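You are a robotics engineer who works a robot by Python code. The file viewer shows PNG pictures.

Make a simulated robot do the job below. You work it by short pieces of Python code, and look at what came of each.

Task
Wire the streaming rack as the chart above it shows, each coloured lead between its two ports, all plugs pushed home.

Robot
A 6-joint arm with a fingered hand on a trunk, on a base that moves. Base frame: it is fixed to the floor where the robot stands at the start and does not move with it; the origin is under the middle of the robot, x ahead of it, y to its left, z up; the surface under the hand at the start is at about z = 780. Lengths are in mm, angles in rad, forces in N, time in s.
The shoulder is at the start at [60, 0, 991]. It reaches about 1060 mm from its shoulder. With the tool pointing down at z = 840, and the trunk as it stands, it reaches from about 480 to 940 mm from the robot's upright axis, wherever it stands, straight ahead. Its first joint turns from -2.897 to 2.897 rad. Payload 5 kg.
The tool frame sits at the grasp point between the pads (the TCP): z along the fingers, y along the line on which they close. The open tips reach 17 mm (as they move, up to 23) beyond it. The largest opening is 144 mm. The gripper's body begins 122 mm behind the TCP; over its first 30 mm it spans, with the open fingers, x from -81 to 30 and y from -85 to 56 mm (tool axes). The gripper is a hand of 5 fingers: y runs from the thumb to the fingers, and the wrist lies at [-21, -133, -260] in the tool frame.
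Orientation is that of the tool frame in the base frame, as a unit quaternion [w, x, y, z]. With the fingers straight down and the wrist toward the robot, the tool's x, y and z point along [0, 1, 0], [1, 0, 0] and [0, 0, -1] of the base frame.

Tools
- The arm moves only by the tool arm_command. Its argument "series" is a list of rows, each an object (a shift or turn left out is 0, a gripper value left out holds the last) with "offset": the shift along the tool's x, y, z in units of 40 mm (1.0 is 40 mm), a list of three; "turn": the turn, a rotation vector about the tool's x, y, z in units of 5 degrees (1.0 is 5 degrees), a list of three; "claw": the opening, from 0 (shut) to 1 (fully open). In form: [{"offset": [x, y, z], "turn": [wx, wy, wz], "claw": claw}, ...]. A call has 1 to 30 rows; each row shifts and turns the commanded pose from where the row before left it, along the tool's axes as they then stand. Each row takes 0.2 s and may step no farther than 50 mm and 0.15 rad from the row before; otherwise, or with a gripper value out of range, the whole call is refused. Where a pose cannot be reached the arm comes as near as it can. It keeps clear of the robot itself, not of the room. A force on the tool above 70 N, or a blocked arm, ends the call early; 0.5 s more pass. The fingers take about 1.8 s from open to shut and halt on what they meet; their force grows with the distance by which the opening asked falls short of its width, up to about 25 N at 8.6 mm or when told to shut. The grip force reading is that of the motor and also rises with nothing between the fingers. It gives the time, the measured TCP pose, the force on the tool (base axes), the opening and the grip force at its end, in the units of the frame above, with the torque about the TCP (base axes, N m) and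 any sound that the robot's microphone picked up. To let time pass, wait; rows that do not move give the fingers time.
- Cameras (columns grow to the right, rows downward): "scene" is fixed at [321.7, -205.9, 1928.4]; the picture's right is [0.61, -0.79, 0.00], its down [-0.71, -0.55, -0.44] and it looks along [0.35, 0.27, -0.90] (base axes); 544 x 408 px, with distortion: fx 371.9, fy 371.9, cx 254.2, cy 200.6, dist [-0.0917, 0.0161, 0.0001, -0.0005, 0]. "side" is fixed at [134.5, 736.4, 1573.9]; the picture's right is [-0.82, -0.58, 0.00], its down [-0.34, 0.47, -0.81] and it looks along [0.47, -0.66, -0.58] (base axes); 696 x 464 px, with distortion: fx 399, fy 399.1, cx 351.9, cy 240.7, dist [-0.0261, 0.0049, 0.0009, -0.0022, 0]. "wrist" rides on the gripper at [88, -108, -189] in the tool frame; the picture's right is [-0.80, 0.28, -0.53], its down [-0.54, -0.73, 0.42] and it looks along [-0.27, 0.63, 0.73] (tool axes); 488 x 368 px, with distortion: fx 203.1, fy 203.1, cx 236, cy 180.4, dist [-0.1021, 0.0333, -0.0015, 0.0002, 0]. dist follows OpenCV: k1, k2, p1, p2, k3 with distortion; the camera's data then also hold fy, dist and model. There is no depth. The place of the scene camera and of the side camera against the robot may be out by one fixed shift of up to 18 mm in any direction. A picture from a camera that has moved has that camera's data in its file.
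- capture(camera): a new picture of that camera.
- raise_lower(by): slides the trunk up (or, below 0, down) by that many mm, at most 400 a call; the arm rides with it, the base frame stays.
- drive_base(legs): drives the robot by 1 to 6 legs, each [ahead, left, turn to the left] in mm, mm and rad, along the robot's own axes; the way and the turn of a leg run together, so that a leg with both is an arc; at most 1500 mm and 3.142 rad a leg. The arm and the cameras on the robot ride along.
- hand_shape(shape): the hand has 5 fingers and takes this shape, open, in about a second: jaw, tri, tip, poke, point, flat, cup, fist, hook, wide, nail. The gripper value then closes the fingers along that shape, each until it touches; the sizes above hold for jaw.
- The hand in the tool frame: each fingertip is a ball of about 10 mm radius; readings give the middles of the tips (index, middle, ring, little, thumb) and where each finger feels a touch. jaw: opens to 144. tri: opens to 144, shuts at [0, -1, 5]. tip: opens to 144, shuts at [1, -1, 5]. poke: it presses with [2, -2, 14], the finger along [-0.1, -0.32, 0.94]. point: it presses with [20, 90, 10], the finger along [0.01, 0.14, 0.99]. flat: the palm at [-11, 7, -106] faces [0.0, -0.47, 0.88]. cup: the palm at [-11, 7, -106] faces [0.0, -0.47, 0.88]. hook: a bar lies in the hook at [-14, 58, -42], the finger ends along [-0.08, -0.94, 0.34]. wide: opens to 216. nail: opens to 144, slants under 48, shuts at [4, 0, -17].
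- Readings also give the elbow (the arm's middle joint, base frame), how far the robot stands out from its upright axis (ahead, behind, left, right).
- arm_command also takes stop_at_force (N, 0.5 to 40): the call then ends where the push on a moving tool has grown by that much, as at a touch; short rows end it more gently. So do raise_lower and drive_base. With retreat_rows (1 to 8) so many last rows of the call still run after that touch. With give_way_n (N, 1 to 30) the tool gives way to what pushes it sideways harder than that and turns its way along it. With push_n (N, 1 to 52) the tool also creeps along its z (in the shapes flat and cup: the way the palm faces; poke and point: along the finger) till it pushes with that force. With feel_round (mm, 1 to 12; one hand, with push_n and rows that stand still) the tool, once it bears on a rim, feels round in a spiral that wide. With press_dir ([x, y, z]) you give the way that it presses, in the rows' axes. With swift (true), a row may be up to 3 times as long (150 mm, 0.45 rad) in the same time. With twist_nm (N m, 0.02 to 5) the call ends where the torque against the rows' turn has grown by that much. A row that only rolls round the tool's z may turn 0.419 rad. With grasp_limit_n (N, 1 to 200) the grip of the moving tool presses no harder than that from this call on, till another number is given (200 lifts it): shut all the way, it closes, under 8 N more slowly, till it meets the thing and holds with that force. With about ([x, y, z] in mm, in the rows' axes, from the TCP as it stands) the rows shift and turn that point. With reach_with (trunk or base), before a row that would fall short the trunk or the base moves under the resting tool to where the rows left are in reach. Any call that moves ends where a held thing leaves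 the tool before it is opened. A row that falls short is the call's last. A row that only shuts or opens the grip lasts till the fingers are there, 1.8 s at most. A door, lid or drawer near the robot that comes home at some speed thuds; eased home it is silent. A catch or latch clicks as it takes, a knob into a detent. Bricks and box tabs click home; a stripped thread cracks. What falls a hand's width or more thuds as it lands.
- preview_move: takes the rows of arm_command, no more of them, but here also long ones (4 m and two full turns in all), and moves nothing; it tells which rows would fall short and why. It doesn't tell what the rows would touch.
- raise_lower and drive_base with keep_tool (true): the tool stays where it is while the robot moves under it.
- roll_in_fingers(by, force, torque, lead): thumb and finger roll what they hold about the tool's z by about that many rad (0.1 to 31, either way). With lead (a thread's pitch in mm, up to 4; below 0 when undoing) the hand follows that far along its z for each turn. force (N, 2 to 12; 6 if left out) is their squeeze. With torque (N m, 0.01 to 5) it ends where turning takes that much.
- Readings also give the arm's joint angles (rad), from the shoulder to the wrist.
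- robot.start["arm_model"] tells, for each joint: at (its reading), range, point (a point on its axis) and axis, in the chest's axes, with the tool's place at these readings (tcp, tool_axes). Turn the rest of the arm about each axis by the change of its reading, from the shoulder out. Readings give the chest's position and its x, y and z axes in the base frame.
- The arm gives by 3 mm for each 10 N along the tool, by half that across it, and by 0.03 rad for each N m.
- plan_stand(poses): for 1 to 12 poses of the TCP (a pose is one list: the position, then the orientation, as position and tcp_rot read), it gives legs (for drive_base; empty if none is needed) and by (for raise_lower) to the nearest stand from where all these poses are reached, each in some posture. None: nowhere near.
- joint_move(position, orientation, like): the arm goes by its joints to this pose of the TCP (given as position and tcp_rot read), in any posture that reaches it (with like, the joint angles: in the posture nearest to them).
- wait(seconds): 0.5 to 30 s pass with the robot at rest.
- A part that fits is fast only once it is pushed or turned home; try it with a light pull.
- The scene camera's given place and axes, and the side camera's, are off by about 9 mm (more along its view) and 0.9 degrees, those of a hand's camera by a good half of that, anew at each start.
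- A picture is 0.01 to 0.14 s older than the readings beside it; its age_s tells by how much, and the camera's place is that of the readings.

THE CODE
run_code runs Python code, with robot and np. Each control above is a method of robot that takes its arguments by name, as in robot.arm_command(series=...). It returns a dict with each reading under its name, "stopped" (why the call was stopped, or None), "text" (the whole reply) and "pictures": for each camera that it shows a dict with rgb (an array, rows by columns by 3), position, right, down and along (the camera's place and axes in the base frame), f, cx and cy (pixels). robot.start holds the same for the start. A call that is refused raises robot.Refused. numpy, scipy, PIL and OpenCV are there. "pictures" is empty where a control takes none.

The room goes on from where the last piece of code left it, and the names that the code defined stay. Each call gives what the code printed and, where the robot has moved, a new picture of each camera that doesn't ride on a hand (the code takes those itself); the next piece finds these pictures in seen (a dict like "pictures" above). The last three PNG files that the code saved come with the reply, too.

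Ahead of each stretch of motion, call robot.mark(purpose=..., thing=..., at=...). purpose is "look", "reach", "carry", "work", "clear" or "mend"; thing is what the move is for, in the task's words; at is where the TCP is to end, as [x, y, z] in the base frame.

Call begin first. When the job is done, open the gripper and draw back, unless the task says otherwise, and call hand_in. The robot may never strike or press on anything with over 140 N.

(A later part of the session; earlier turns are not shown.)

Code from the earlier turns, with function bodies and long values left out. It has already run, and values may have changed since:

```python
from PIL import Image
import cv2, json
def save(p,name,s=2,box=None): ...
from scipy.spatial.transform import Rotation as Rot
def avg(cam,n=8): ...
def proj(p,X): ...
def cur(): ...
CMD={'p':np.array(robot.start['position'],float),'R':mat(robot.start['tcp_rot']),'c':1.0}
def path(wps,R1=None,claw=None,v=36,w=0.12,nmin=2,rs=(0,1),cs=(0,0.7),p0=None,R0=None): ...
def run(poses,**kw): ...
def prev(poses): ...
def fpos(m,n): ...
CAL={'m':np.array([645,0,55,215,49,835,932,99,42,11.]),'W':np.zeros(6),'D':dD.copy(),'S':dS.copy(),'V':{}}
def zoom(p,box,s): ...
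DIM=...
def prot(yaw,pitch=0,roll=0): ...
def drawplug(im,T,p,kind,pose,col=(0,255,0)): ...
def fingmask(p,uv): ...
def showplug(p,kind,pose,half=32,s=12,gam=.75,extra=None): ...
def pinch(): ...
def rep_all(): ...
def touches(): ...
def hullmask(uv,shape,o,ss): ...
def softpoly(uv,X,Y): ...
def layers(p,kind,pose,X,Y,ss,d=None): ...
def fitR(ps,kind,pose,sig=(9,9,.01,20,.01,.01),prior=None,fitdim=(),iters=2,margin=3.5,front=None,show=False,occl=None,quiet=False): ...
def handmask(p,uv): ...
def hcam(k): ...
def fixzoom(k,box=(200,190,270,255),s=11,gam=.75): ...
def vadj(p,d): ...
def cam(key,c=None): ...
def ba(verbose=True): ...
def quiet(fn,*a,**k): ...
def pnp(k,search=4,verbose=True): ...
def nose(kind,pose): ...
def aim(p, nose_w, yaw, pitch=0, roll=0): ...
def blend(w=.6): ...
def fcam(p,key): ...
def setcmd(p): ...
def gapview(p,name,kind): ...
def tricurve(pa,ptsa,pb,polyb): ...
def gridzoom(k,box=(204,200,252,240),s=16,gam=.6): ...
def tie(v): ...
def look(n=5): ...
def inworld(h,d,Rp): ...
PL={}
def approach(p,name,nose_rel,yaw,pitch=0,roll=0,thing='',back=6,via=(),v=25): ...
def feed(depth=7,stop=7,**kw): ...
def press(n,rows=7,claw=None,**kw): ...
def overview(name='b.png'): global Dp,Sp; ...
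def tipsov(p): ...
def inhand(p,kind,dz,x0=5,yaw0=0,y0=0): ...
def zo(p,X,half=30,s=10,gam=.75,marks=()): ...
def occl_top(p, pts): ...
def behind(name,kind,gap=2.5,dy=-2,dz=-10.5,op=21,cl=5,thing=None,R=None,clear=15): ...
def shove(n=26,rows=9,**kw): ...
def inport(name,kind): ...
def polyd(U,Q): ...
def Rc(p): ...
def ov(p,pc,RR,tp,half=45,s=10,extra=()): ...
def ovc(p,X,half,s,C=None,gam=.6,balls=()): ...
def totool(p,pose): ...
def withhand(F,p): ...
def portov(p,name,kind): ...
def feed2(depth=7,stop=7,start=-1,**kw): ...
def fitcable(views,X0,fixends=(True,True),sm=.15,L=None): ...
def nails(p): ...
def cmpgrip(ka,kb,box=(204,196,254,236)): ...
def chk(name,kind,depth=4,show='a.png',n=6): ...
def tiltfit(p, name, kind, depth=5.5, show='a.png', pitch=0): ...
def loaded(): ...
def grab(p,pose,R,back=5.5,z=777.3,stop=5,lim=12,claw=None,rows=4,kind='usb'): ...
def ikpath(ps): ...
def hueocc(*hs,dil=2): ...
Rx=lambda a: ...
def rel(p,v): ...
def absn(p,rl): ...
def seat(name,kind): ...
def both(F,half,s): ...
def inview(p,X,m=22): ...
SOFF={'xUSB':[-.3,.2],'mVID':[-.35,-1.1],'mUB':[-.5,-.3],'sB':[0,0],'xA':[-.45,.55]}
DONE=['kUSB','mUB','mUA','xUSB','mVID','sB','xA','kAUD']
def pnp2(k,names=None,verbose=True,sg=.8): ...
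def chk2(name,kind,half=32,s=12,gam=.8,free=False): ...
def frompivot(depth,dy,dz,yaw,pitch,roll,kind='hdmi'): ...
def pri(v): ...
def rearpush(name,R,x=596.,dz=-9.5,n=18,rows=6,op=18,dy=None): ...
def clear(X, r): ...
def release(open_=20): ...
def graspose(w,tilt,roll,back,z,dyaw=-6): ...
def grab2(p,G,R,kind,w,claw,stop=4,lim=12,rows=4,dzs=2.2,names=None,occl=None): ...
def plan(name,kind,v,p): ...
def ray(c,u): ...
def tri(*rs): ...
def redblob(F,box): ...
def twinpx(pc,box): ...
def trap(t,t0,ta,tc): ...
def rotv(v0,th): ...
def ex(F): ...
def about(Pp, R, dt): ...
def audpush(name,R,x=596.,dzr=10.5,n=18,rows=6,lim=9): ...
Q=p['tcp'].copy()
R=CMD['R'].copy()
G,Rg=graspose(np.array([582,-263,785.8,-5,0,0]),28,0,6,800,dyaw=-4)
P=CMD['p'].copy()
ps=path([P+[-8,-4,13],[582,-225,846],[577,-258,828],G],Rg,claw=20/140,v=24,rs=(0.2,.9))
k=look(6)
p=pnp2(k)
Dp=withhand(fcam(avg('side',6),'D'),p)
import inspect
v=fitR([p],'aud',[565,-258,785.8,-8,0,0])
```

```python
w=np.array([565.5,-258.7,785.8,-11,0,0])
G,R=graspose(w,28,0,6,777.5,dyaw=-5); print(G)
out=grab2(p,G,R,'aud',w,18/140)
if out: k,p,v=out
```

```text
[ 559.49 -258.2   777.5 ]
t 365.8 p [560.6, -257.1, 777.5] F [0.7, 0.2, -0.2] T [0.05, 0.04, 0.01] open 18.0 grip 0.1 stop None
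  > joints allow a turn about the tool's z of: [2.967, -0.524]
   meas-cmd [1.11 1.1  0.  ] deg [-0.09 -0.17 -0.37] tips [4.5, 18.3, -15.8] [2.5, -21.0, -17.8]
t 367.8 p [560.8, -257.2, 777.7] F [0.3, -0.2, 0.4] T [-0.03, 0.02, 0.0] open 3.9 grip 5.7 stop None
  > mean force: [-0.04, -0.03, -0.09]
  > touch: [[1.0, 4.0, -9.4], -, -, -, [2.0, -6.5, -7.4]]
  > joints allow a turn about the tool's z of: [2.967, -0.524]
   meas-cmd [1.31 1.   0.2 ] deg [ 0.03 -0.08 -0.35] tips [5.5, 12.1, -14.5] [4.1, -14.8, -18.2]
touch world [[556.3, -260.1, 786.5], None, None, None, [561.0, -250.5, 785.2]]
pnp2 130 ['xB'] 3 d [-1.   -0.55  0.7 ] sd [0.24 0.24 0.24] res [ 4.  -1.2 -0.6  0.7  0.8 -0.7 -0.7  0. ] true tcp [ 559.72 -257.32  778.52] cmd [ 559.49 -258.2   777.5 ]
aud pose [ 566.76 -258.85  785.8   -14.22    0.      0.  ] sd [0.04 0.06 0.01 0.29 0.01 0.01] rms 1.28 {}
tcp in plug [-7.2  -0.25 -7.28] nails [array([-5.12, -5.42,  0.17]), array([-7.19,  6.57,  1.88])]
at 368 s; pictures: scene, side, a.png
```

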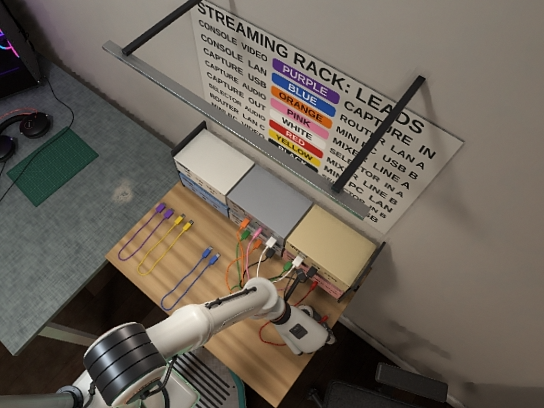

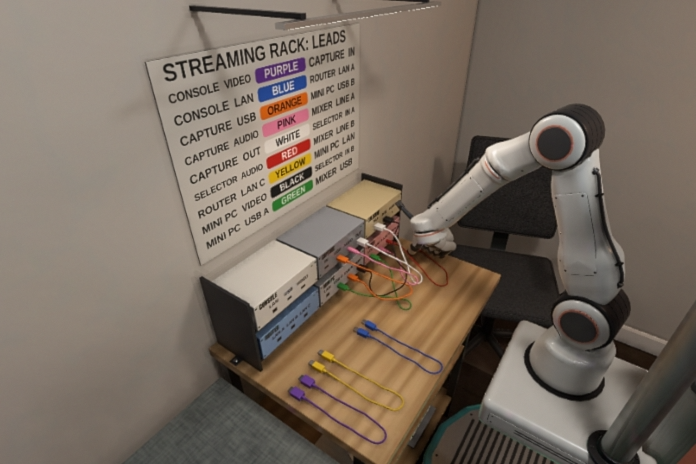

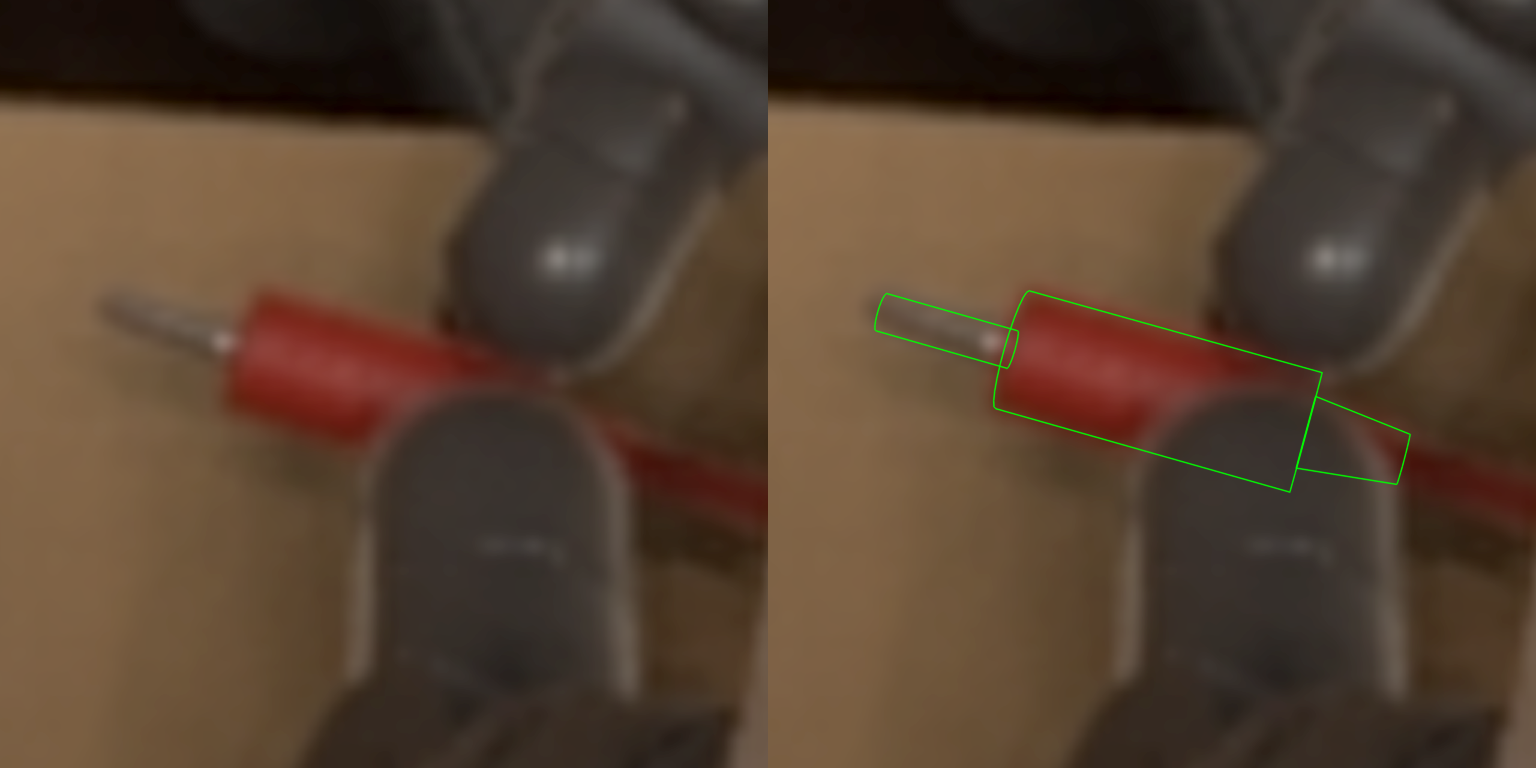

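```python
RL=rel(p,v); kg=k
port,Rw,T0=plan('sAUD','aud',v,p)
nt=RL[0]+RL[1]@[DIM['aud']['L']/2+DIM['aud']['nl'],0,0]
Rw=Rx(15)@Rw; T0=port-Rw@nt; print(port,T0,Rw@nt)
setcmd(p)
ps=path([CMD['p']+[0,1,25],[572,-225,880],T0-[16,0,0]],Rw,v=30,rs=(.1,.9))
print(len(ps)); 
print([ (round(clear(a+b@[88,-108,-189],22)),round(clear(a+b@[-21,-133,-260],60))) for a,b,c in ps])
prev(ps)
```

```text
[ 633.62 -201.97  929.97] [ 599.18 -200.18  922.91] [34.45 -1.79  7.05]
7
[(36, 114), (55, 130), (80, 149), (105, 167), (131, 187), (153, 203), (160, 207)]
every row is in reach
fingertips at the last pose, as now bent (base frame): [[581.0, -216.0, 934.0], [536.0, -211.0, 987.0], [510.0, -206.0, 986.0], [492.0, -205.0, 986.0], [580.0, -190.0, 943.0]]
at 368 s; pictures: scene, side
```

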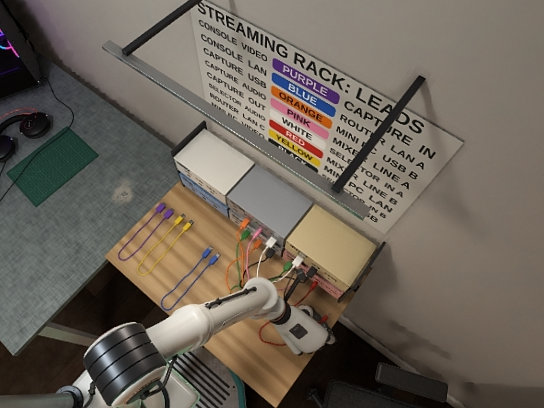

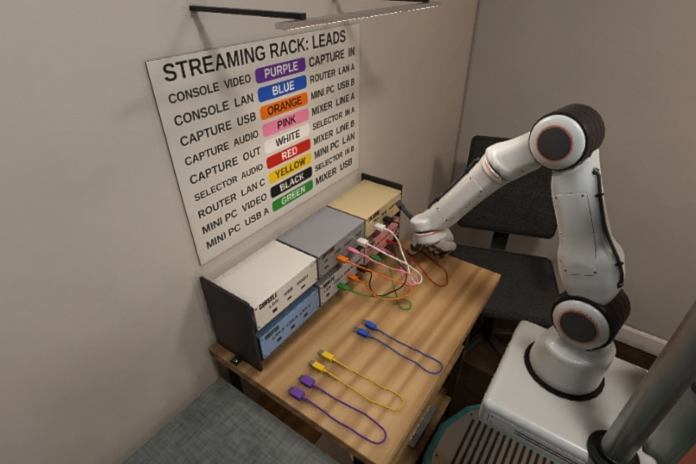

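```python
setcmd(p)
ps=path([CMD['p']+[1,1,25],[570,-252,880],[576,-236,919],T0-[16,0,-1]],Rw,v=30,rs=(.1,.8))
print([np.round(a) for a,b,c in ps])
robot.mark(purpose='carry',thing=PL['thing'],at=[float(x) for x in T0])
r=run(ps,stop_at_force=None) if False else run(ps); touches()
k=look(6); p=pnp2(k); v0=absn(p,RL); cmpgrip(kg,k,box=(200,190,260,236))
Image.fromarray(showplug(p,'aud',v0,half=40,s=10,extra=portov(p,'sAUD','aud'))).save('a.png'); print(v0,nose('aud',v0))
```

```text
[array([ 560., -257.,  787.]), array([ 561., -256.,  813.]), array([ 564., -255.,  841.]), array([ 568., -253.,  869.]), array([ 572., -248.,  897.]), array([ 577., -234.,  920.]), array([ 582., -209.,  924.]), array([ 583., -200.,  924.])]
t 369.9 p [583.1, -200.7, 921.6] F [-0.3, -0.8, 0.2] T [-0.01, -0.04, -0.01] open 3.1 grip 5.8 stop None
  > touch: [[0.1, 3.6, -7.8], -, -, -, [0.3, -5.8, -8.4]]
  > joints allow a turn about the tool's z of: [3.142, -0.524]
   meas-cmd [-0.08 -0.52 -2.31] deg [-0.06 -0.29  0.2 ] tips [5.0, 11.5, -15.0] [3.3, -13.3, -16.4]
touch world [[579.4, -205.8, 927.4], None, None, None, [579.6, -196.9, 930.4]]
pnp2 131 ['xUSB', 'sB', 'xA', 'sA', 'xB'] 1 d [-1.12 -1.99  0.11] sd [0.22 0.16 0.6 ] res [-0.6 -2.9  0.8  0.4  0.3  1.1 -0.8  0.1  1.1 -0.2  0.1 -0.4] true tcp [ 582.46 -200.87  923.17] cmd [ 583.18 -200.18  923.91]
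[ 589.64 -202.54  930.28   -0.15    0.12   15.09] [ 616.89 -202.61  930.33]
at 370 s; pictures: scene, side, c.png, a.png
```

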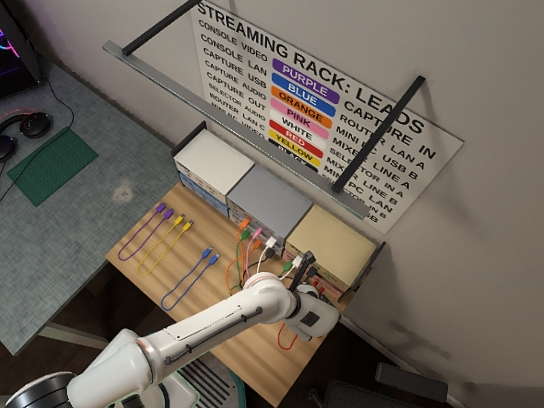

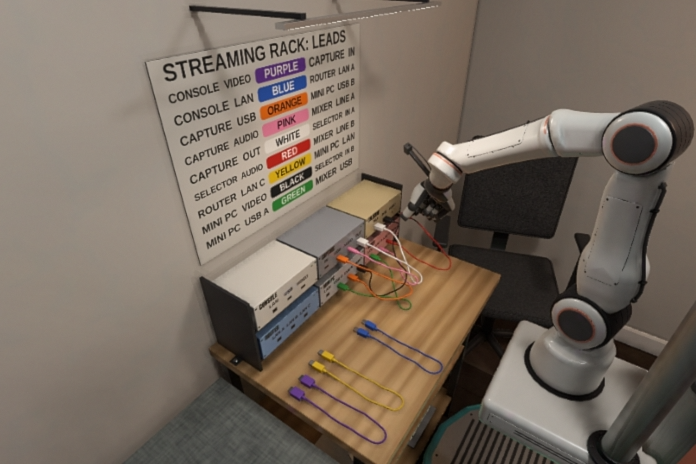

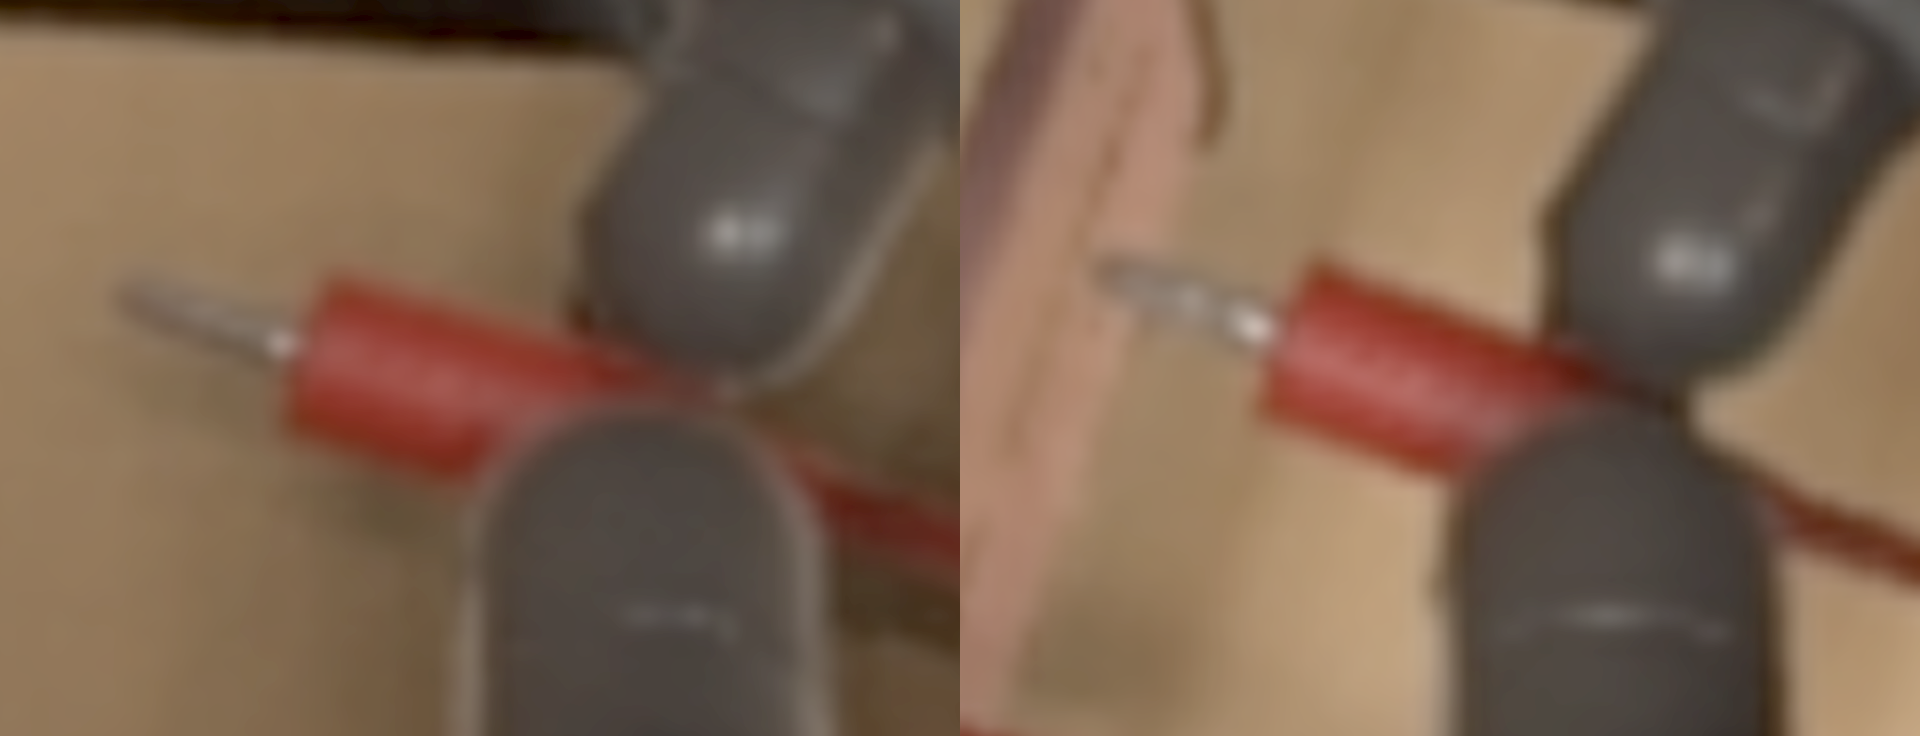

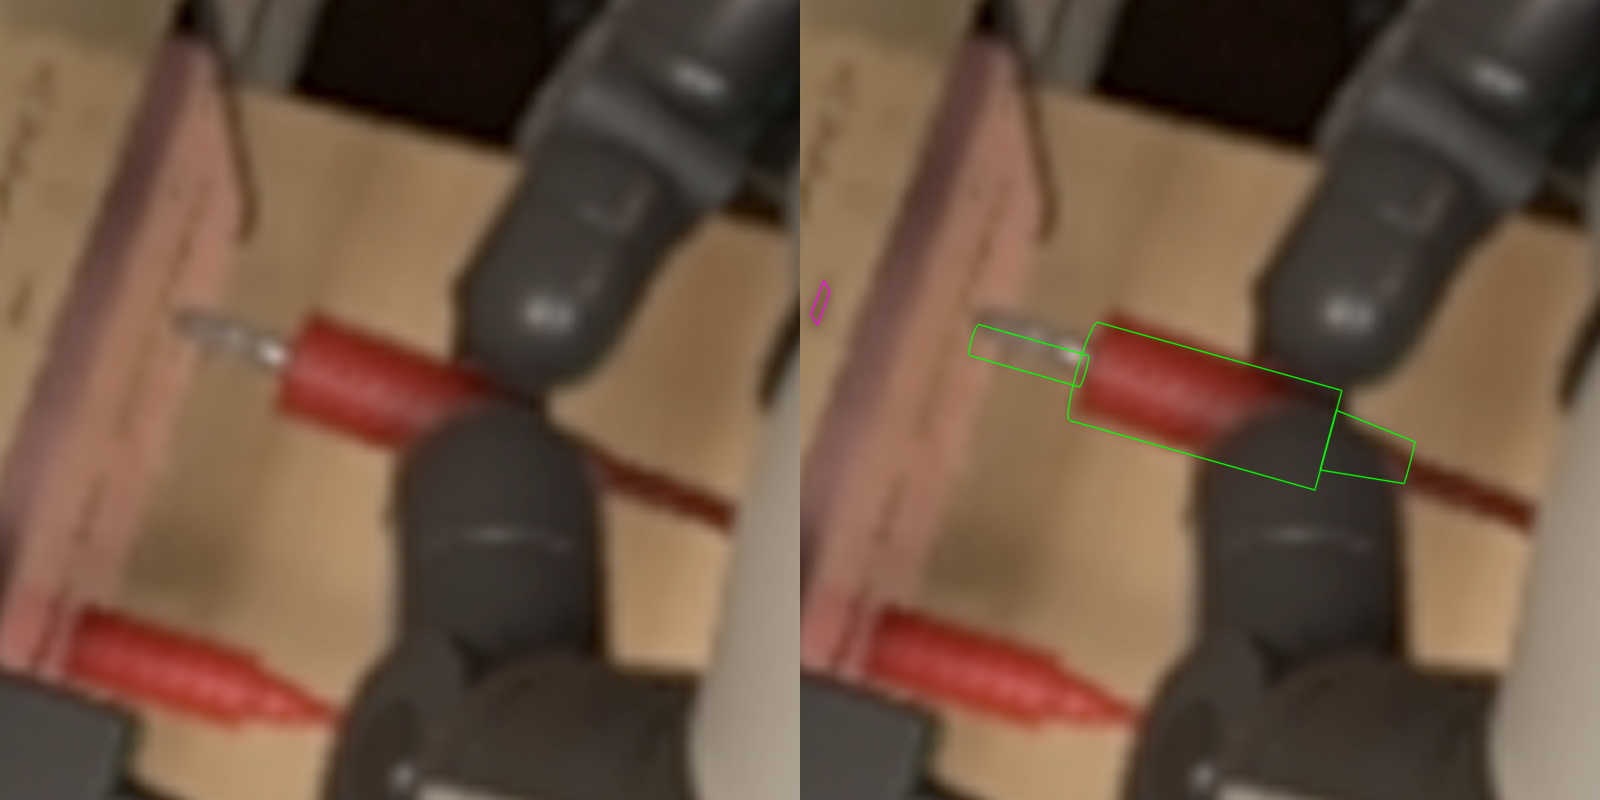

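```python
S=avg('side',12); D_=avg('scene',12)
Fs=withhand(fcam(S,'D'),p); Fd=withhand(fcam(D_,'S'),p)
ims=[]
for F in (Fs,Fd):
    ims.append(showplug(F,'aud',v0,half=16,s=24,extra=portov(F,'sAUD','aud')))
Image.fromarray(np.vstack(ims)).save('a.png')
```

```text
at 370 s; pictures: a.png
```

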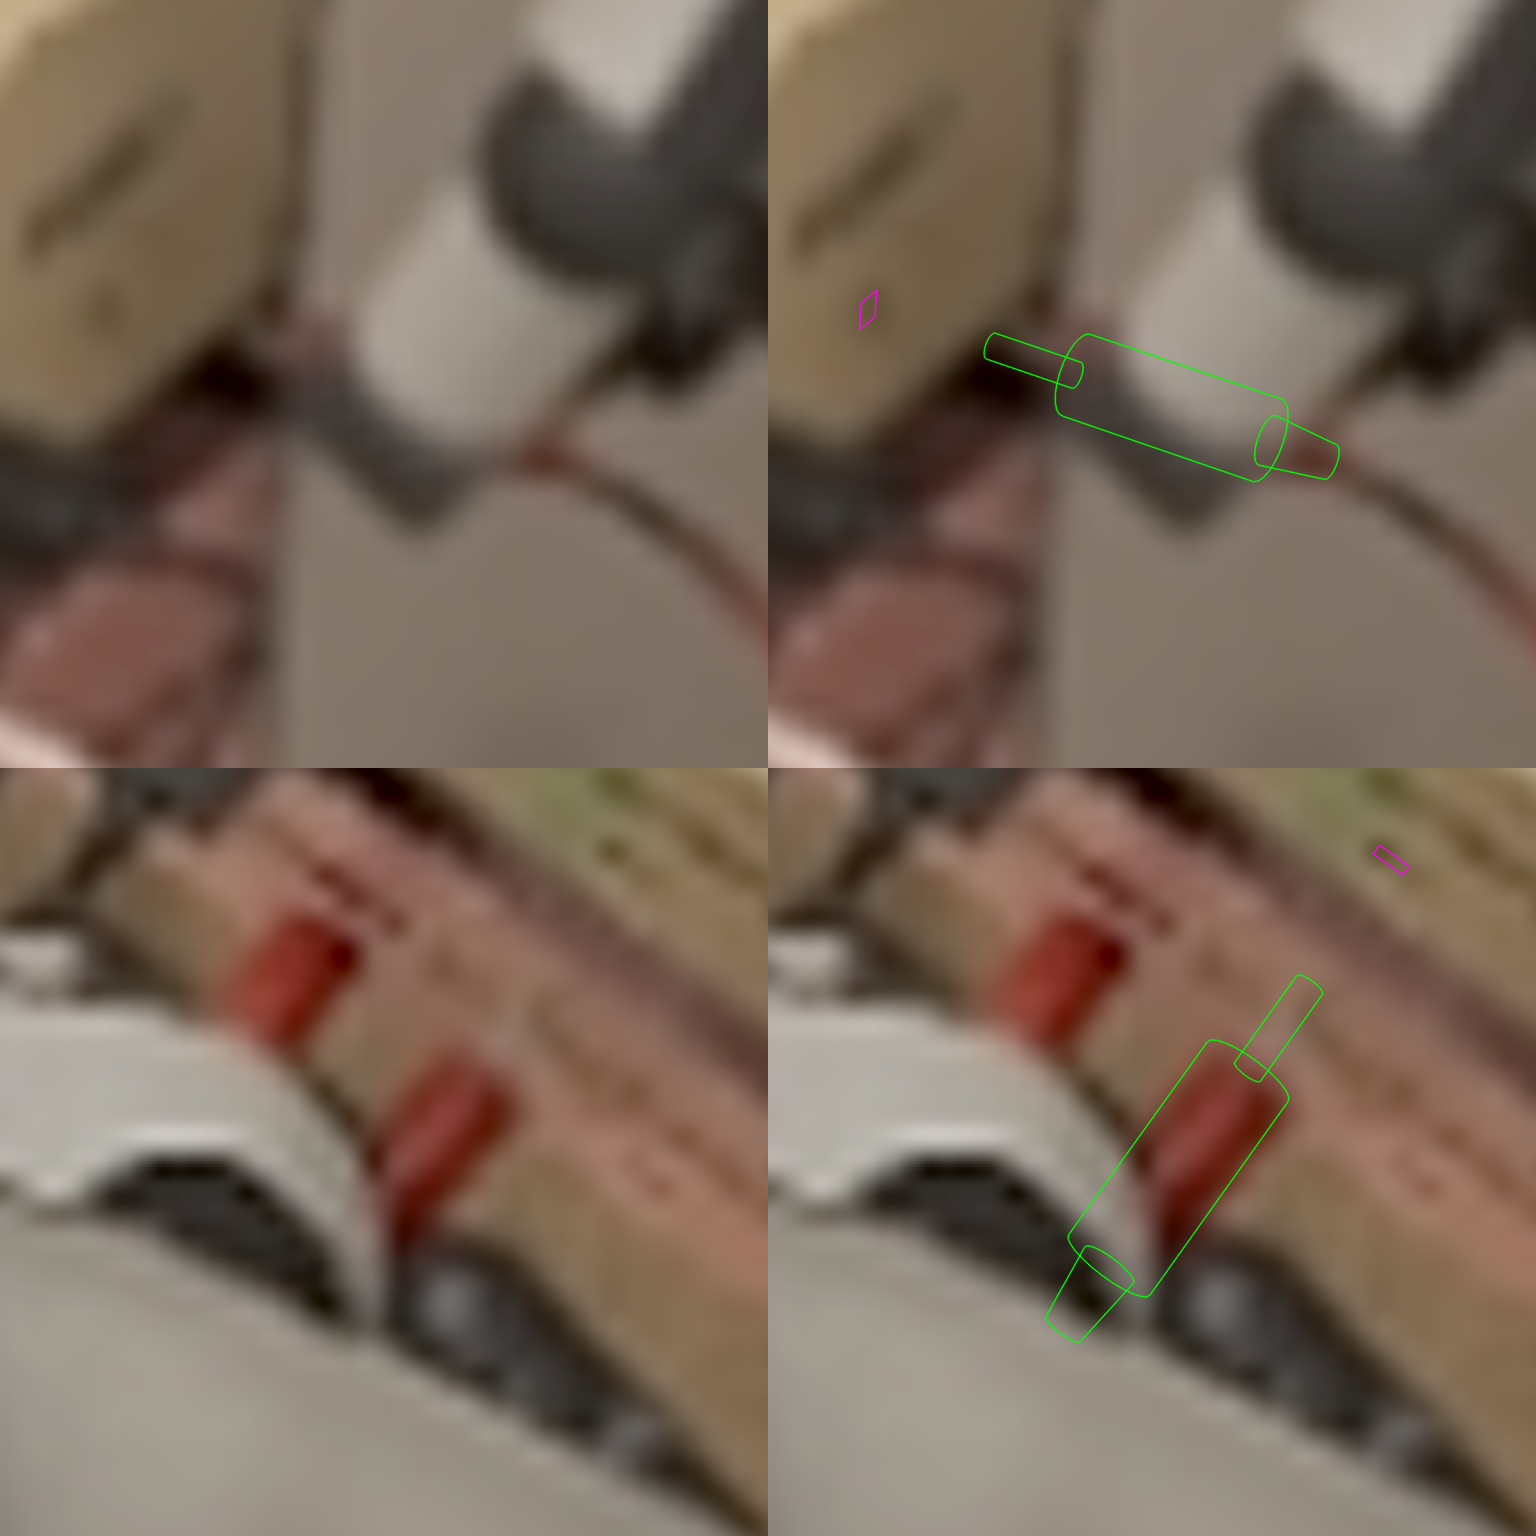

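```python
S=avg('side',30); Fs=withhand(fcam(S,'D'),p)
def f32(q): return q['f32'] if 'f32' in q else q['rgb'].astype(np.float32)
def diffview(F,B,c,half=12,s=30,gain=3):
    box=(int(c[0]-half),int(c[1]-half),int(c[0]+half),int(c[1]+half)); box=(box[0],box[1],box[0]+2*half,box[1]+2*half)
    a=f32(F); b=f32(B); g=np.median(a.reshape(-1,3)[::7]/np.maximum(b.reshape(-1,3)[::7],1),axis=0)
    q=dict(F); q.pop('f32',None); q['rgb']=np.clip(128+gain*(a-b*g),0,255).astype(np.uint8)
    im,T_=zoom(q,box,s); return im,T_
c=proj(Fs,nose('aud',v0)-[8,0,0])[0]
im,T_=diffview(Fs,Dp,c); raw=im.copy()
def pivoted(v0,piv,dyaw,dpitch,slide=0):
    M=prot(*v0[3:6]); M2=M@prot(dyaw,dpitch,0); c=piv+M2@M.T@(v0[:3]-piv)+M2@[slide,0,0]
    e=Rot.from_matrix(M2).as_euler('ZYX',degrees=True); return np.r_[c,e[0],-e[1],e[2]]
piv=v0[:3]+[-7.5,0,0]
va=pivoted(v0,piv,0,8.5,-1); vb=pivoted(v0,piv,-4.5,0,-1)
print(va,nose('aud',va),vb,nose('aud',vb))
ia=im.copy(); drawplug(ia,T_,Fs,'aud',va); ib=im.copy(); drawplug(ib,T_,Fs,'aud',vb)
Image.fromarray(np.hstack([raw,ia,ib])).save('a.png')
Image.fromarray(np.vstack([showplug(p,'aud',va,half=32,s=10),showplug(p,'aud',vb,half=32,s=10)])).save('c.png')
```

```text
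[ 588.57 -202.79  931.2    -2.38    8.32   15.26] [ 615.51 -203.91  935.15] [ 588.62 -203.03  930.14   -4.49   -1.05   15.06] [ 615.78 -205.17  929.64]
at 370 s; pictures: c.png
```

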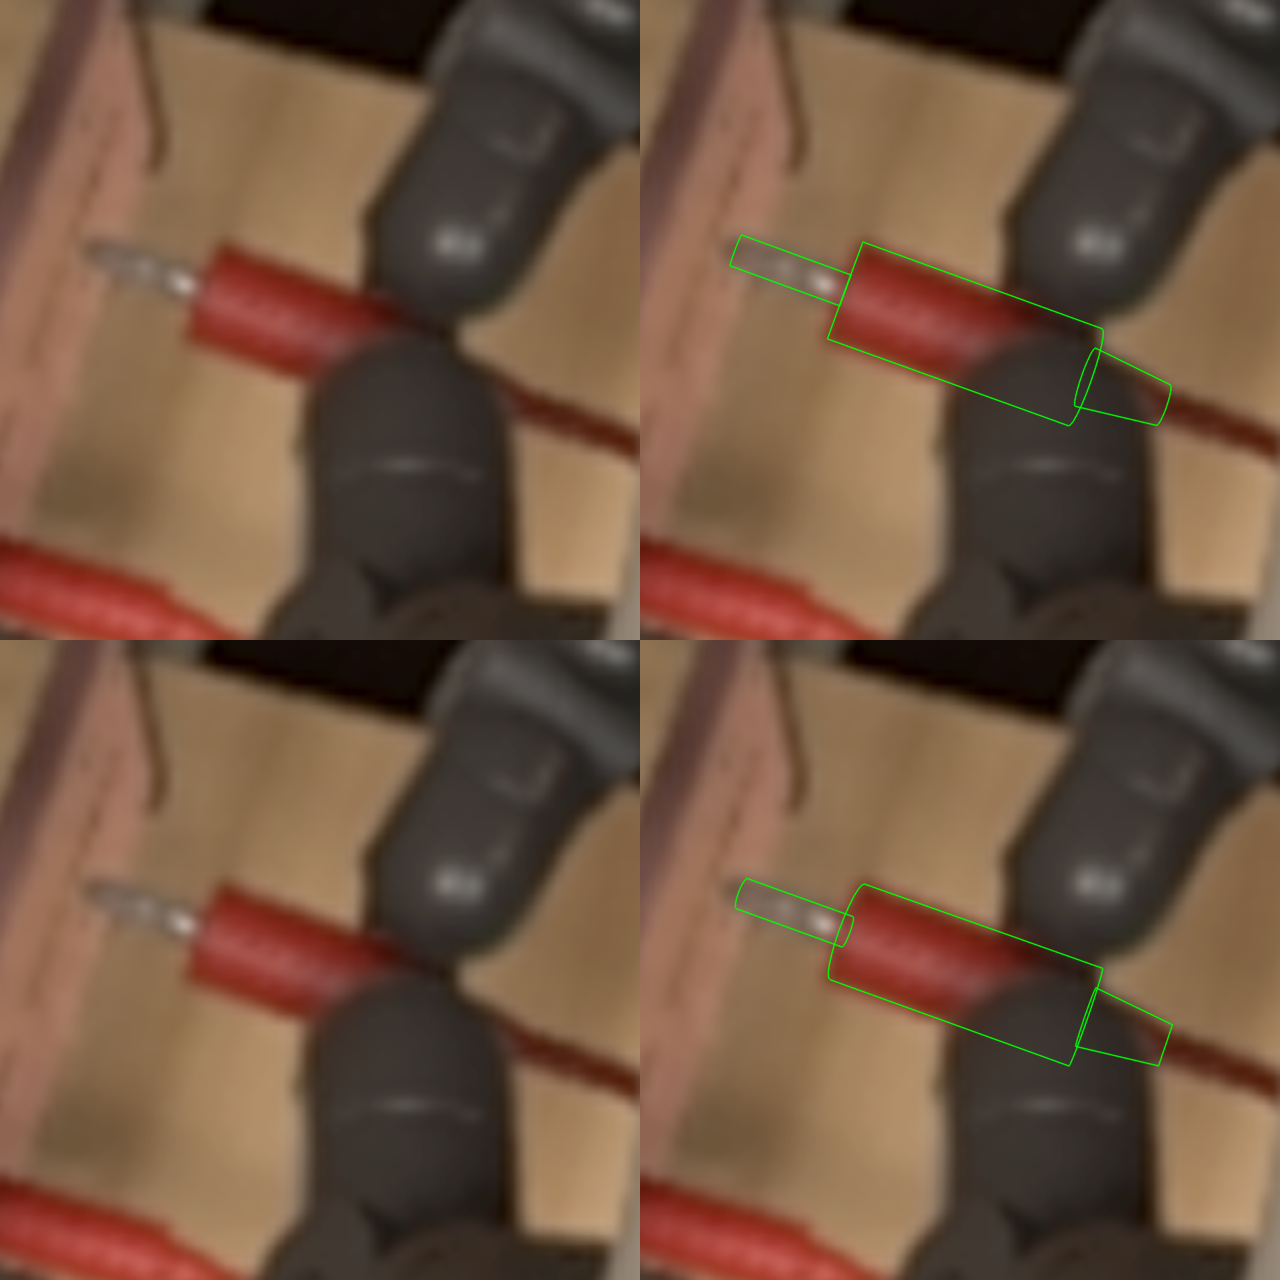

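```python
Image.fromarray(np.hstack([raw,ia,ib])).resize((1620,540)).save('a.png')
```

```text
at 370 s; pictures: a.png
```

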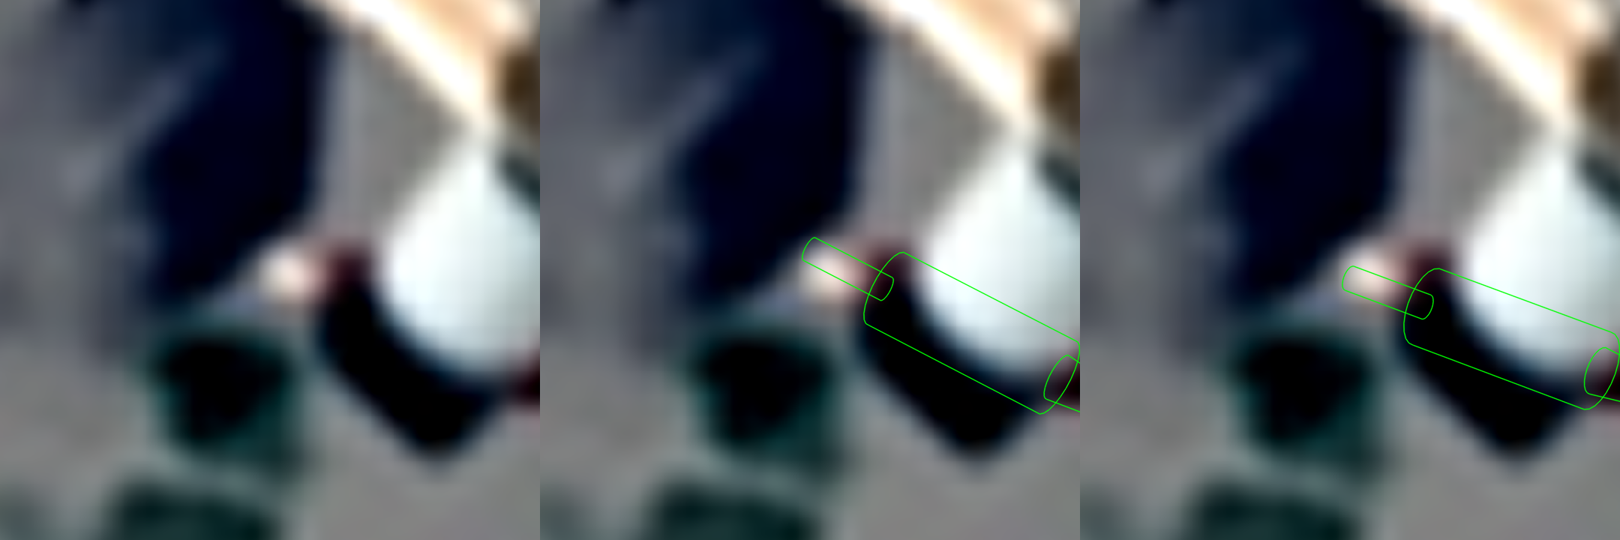

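```python
va=pivoted(v0,piv,0,8.2,-.8); RL=rel(p,va); kg=k
approach(p,'sAUD',nose('aud',va)-p['tcp'],va[3],va[4],0,thing=PL['thing'],back=4)
k=look(8); p=pnp2(k); v0=absn(p,RL); cmpgrip(kg,k,box=(200,190,260,236))
Image.fromarray(showplug(p,'aud',v0,half=36,s=10,extra=portov(p,'sAUD','aud'))).save('a.png'); print(v0,nose('aud',v0),fpos(CAL['m'],'sAUD'))
```

```text
t 370.8 p [596.2, -200.0, 921.8] F [-0.3, -1.6, 0.0] T [-0.03, -0.03, -0.02] open 3.2 grip 6.0 stop None
  > touch: [[-0.1, 3.8, -8.3], -, -, -, [0.4, -6.4, -7.3]]
  > joints allow a turn about the tool's z of: [2.967, -0.524]
   meas-cmd [ 1.26  0.15 -1.11] deg [ 0.1  -0.02  0.13] tips [5.5, 11.0, -14.8] [4.0, -14.2, -17.8]
off [-2.74  0.15 -1.11]
pnp2 132 ['sB', 'xA', 'sA', 'xB'] 0 d [-0.42 -0.55 -0.01] sd [0.25 0.22 0.73] res [ 0.1 -0.6  2.4  2.3 -2.3 -0.6  0.8  0.4] true tcp [ 595.16 -200.62  923.86] cmd [ 594.94 -200.15  922.91]
[ 602.61 -202.31  930.9    -0.14   -0.12   15.26] [ 629.86 -202.37  930.84] [ 633.62 -201.97  929.97]
at 371 s; pictures: scene, side, c.png, a.png
```

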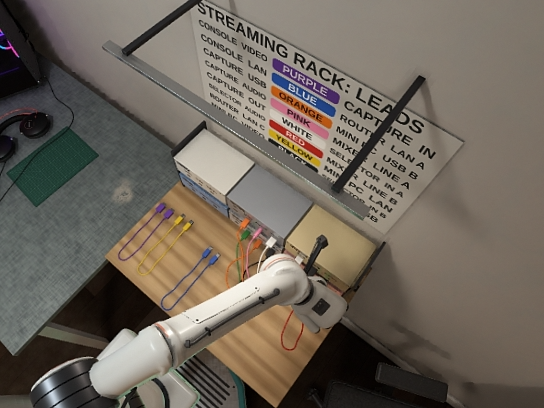

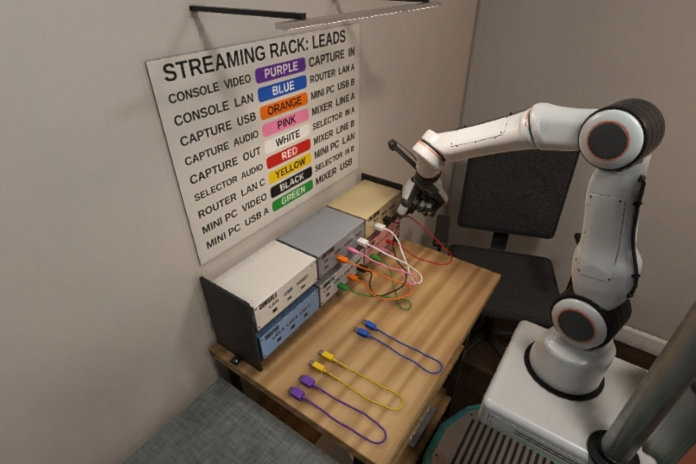

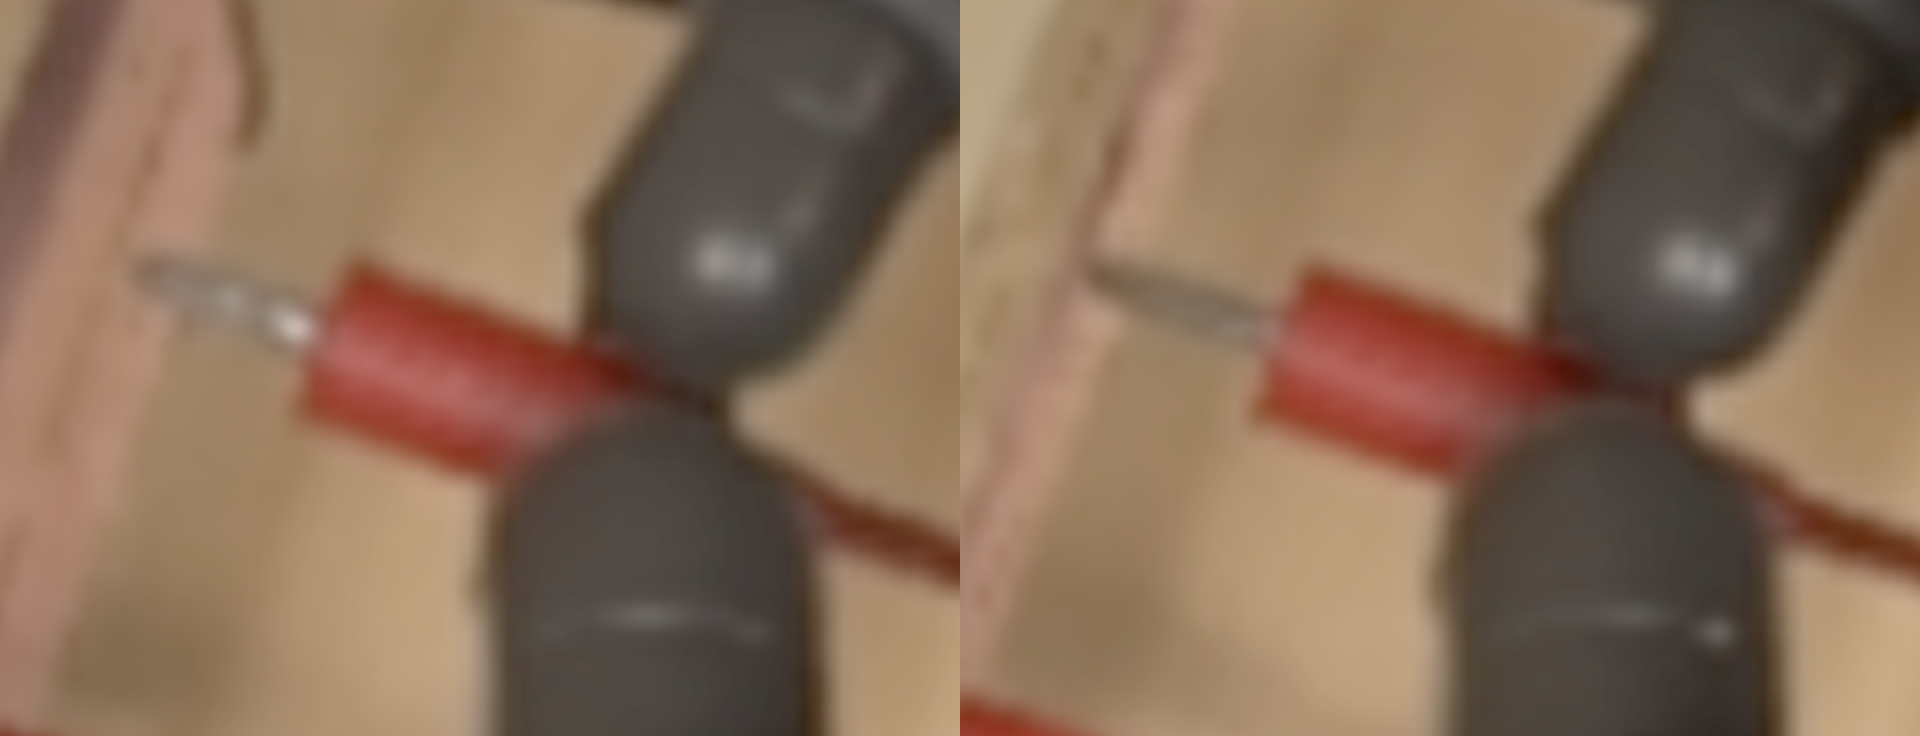

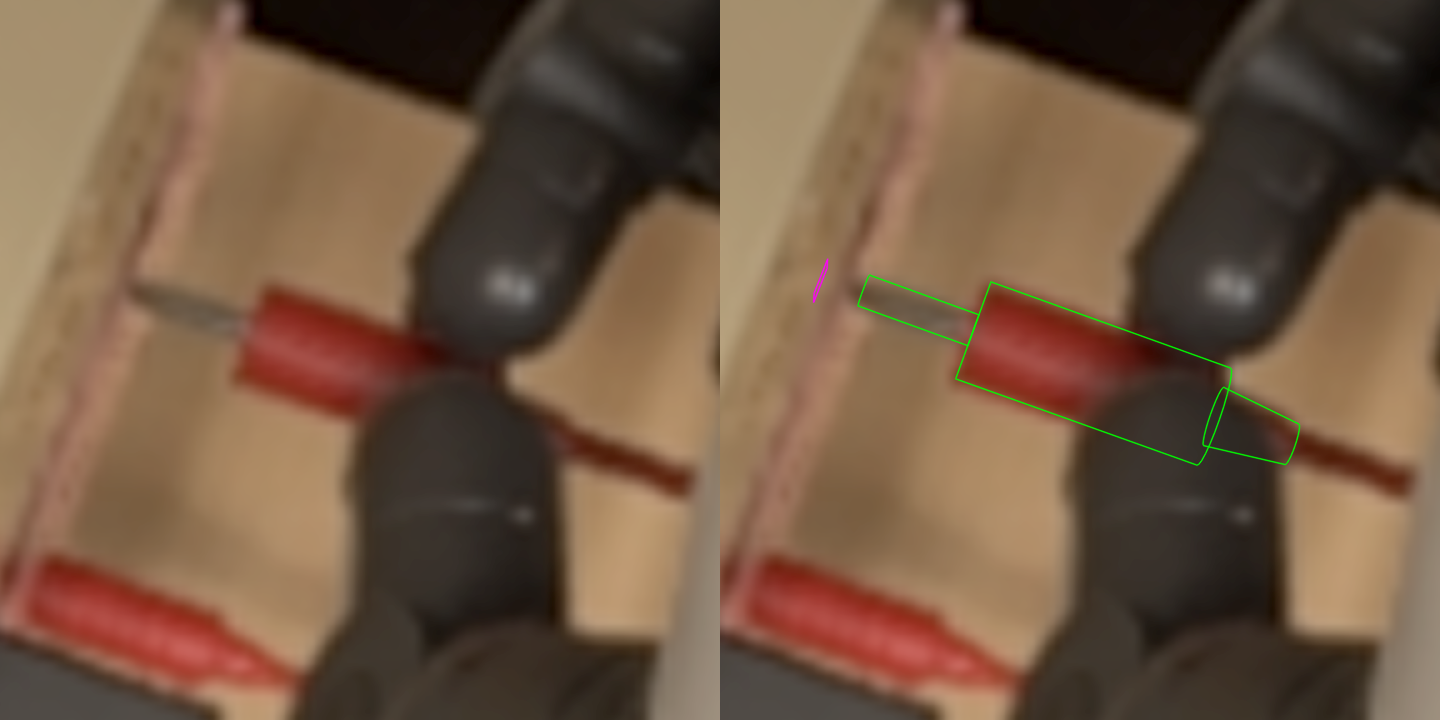

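```python
S=avg('side',24); Fs=withhand(fcam(S,'D'),p)
D_=avg('scene',24); Fd=withhand(fcam(D_,'S'),p)
Image.fromarray(np.vstack([showplug(F,'aud',v0,half=16,s=22,extra=portov(F,'sAUD','aud')) for F in (Fs,Fd)])).save('a.png')
```

```text
at 371 s; pictures: a.png
```

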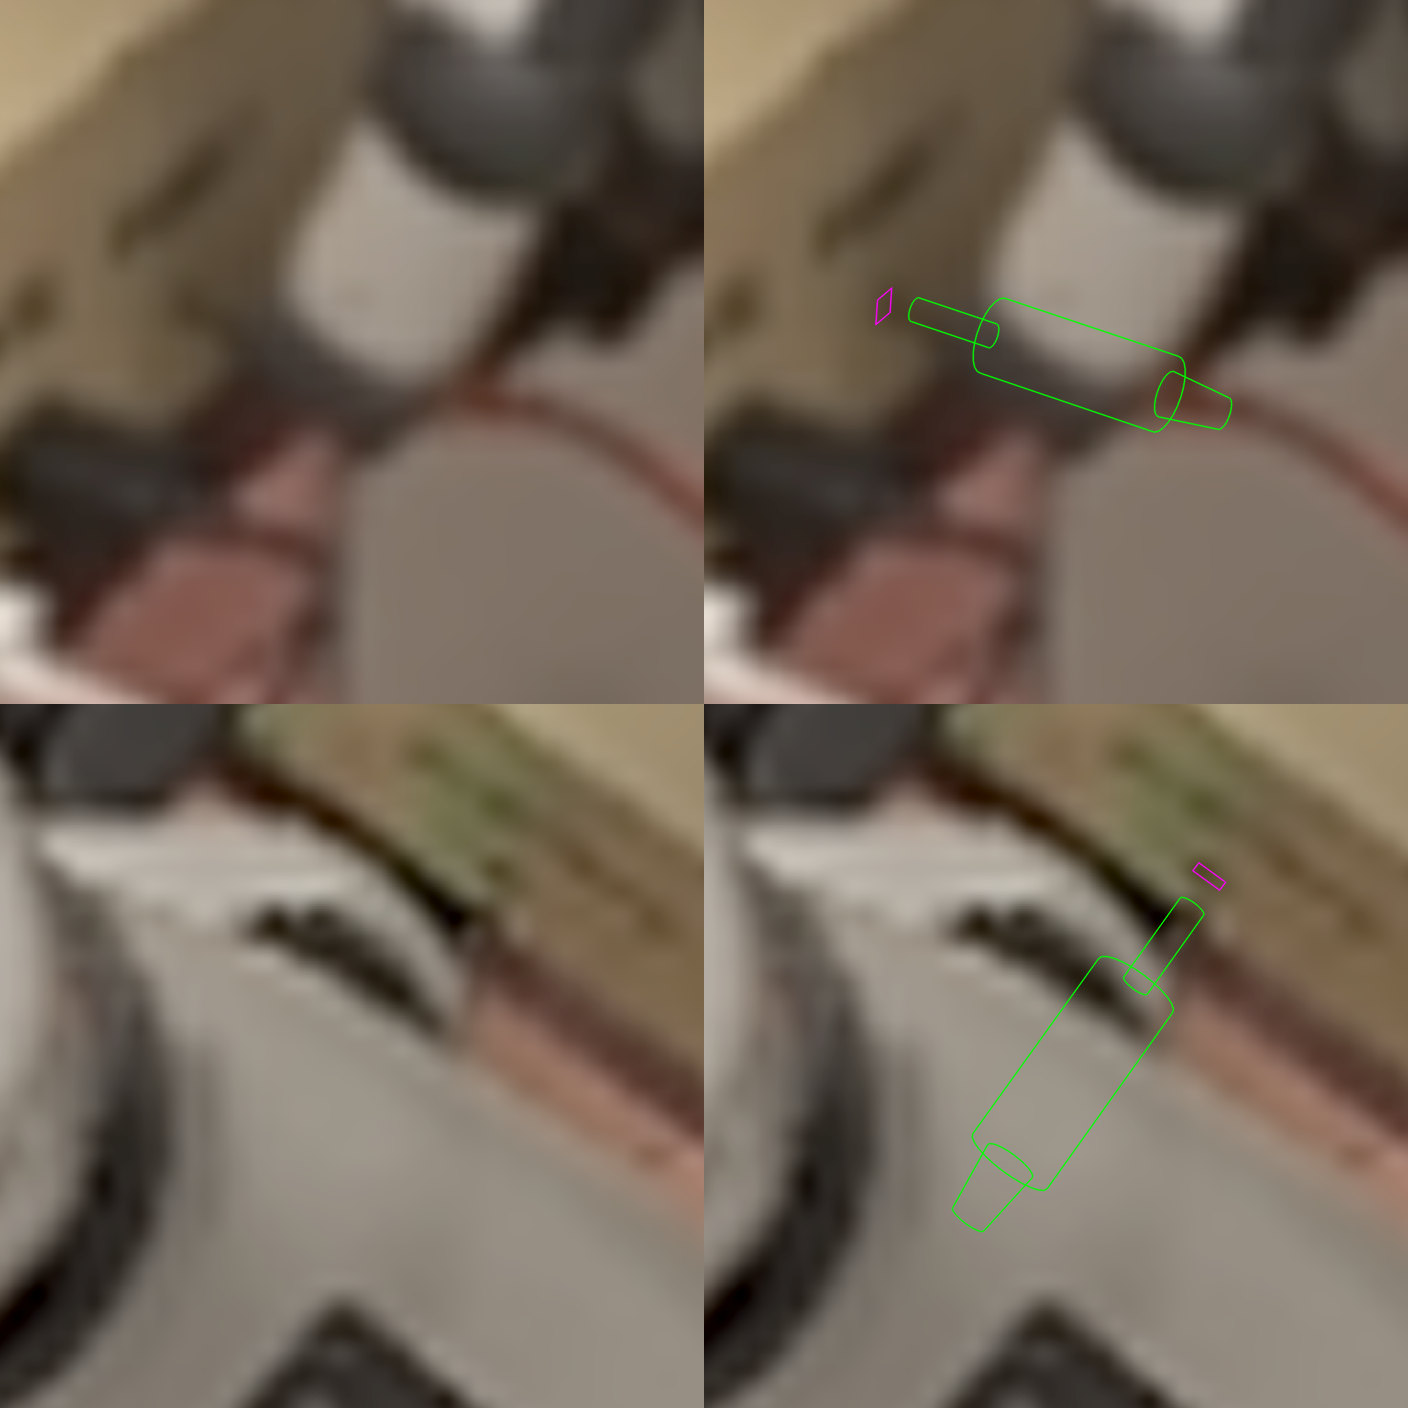

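```python
PL['T0']=PL['T0']+[0,.3,-.2]
r=feed2(9,5)
k=look(6); p=pnp2(k); v0=absn(p,RL); cmpgrip(kg,k,box=(200,190,260,236)); print(nose('aud',v0))
```

```text
t 372.5 p [609.4, -199.3, 923.1] F [-2.8, -0.1, -0.3] T [0.0, -0.01, 0.03] open 3.4 grip 11.8 stop None
  > touch: [[0.3, 4.4, -7.9], -, -, -, [0.2, -5.2, -9.5]]
  > joints allow a turn about the tool's z of: [2.967, -0.698]
   meas-cmd [1.46 0.55 0.39] deg [ 0.1  -0.13  0.12] tips [4.3, 10.7, -16.5] [1.9, -13.2, -18.3]
touch world [[606.8, -205.4, 929.3], None, None, None, [606.5, -196.5, 933.2]]
depth [10.46  0.55  0.39]
pnp2 133 ['sB', 'xA', 'sA', 'xB'] 0 d [-1.39 -0.19  0.62] sd [0.27 0.24 0.96] res [-0.1 -1.3  5.4  2.8 -1.3  0.4  2.  -0.4] true tcp [ 607.29 -199.75  922.79] cmd [ 607.94 -199.85  922.71]
[ 641.96 -201.54  929.92]
at 373 s; pictures: scene, side, c.png
```

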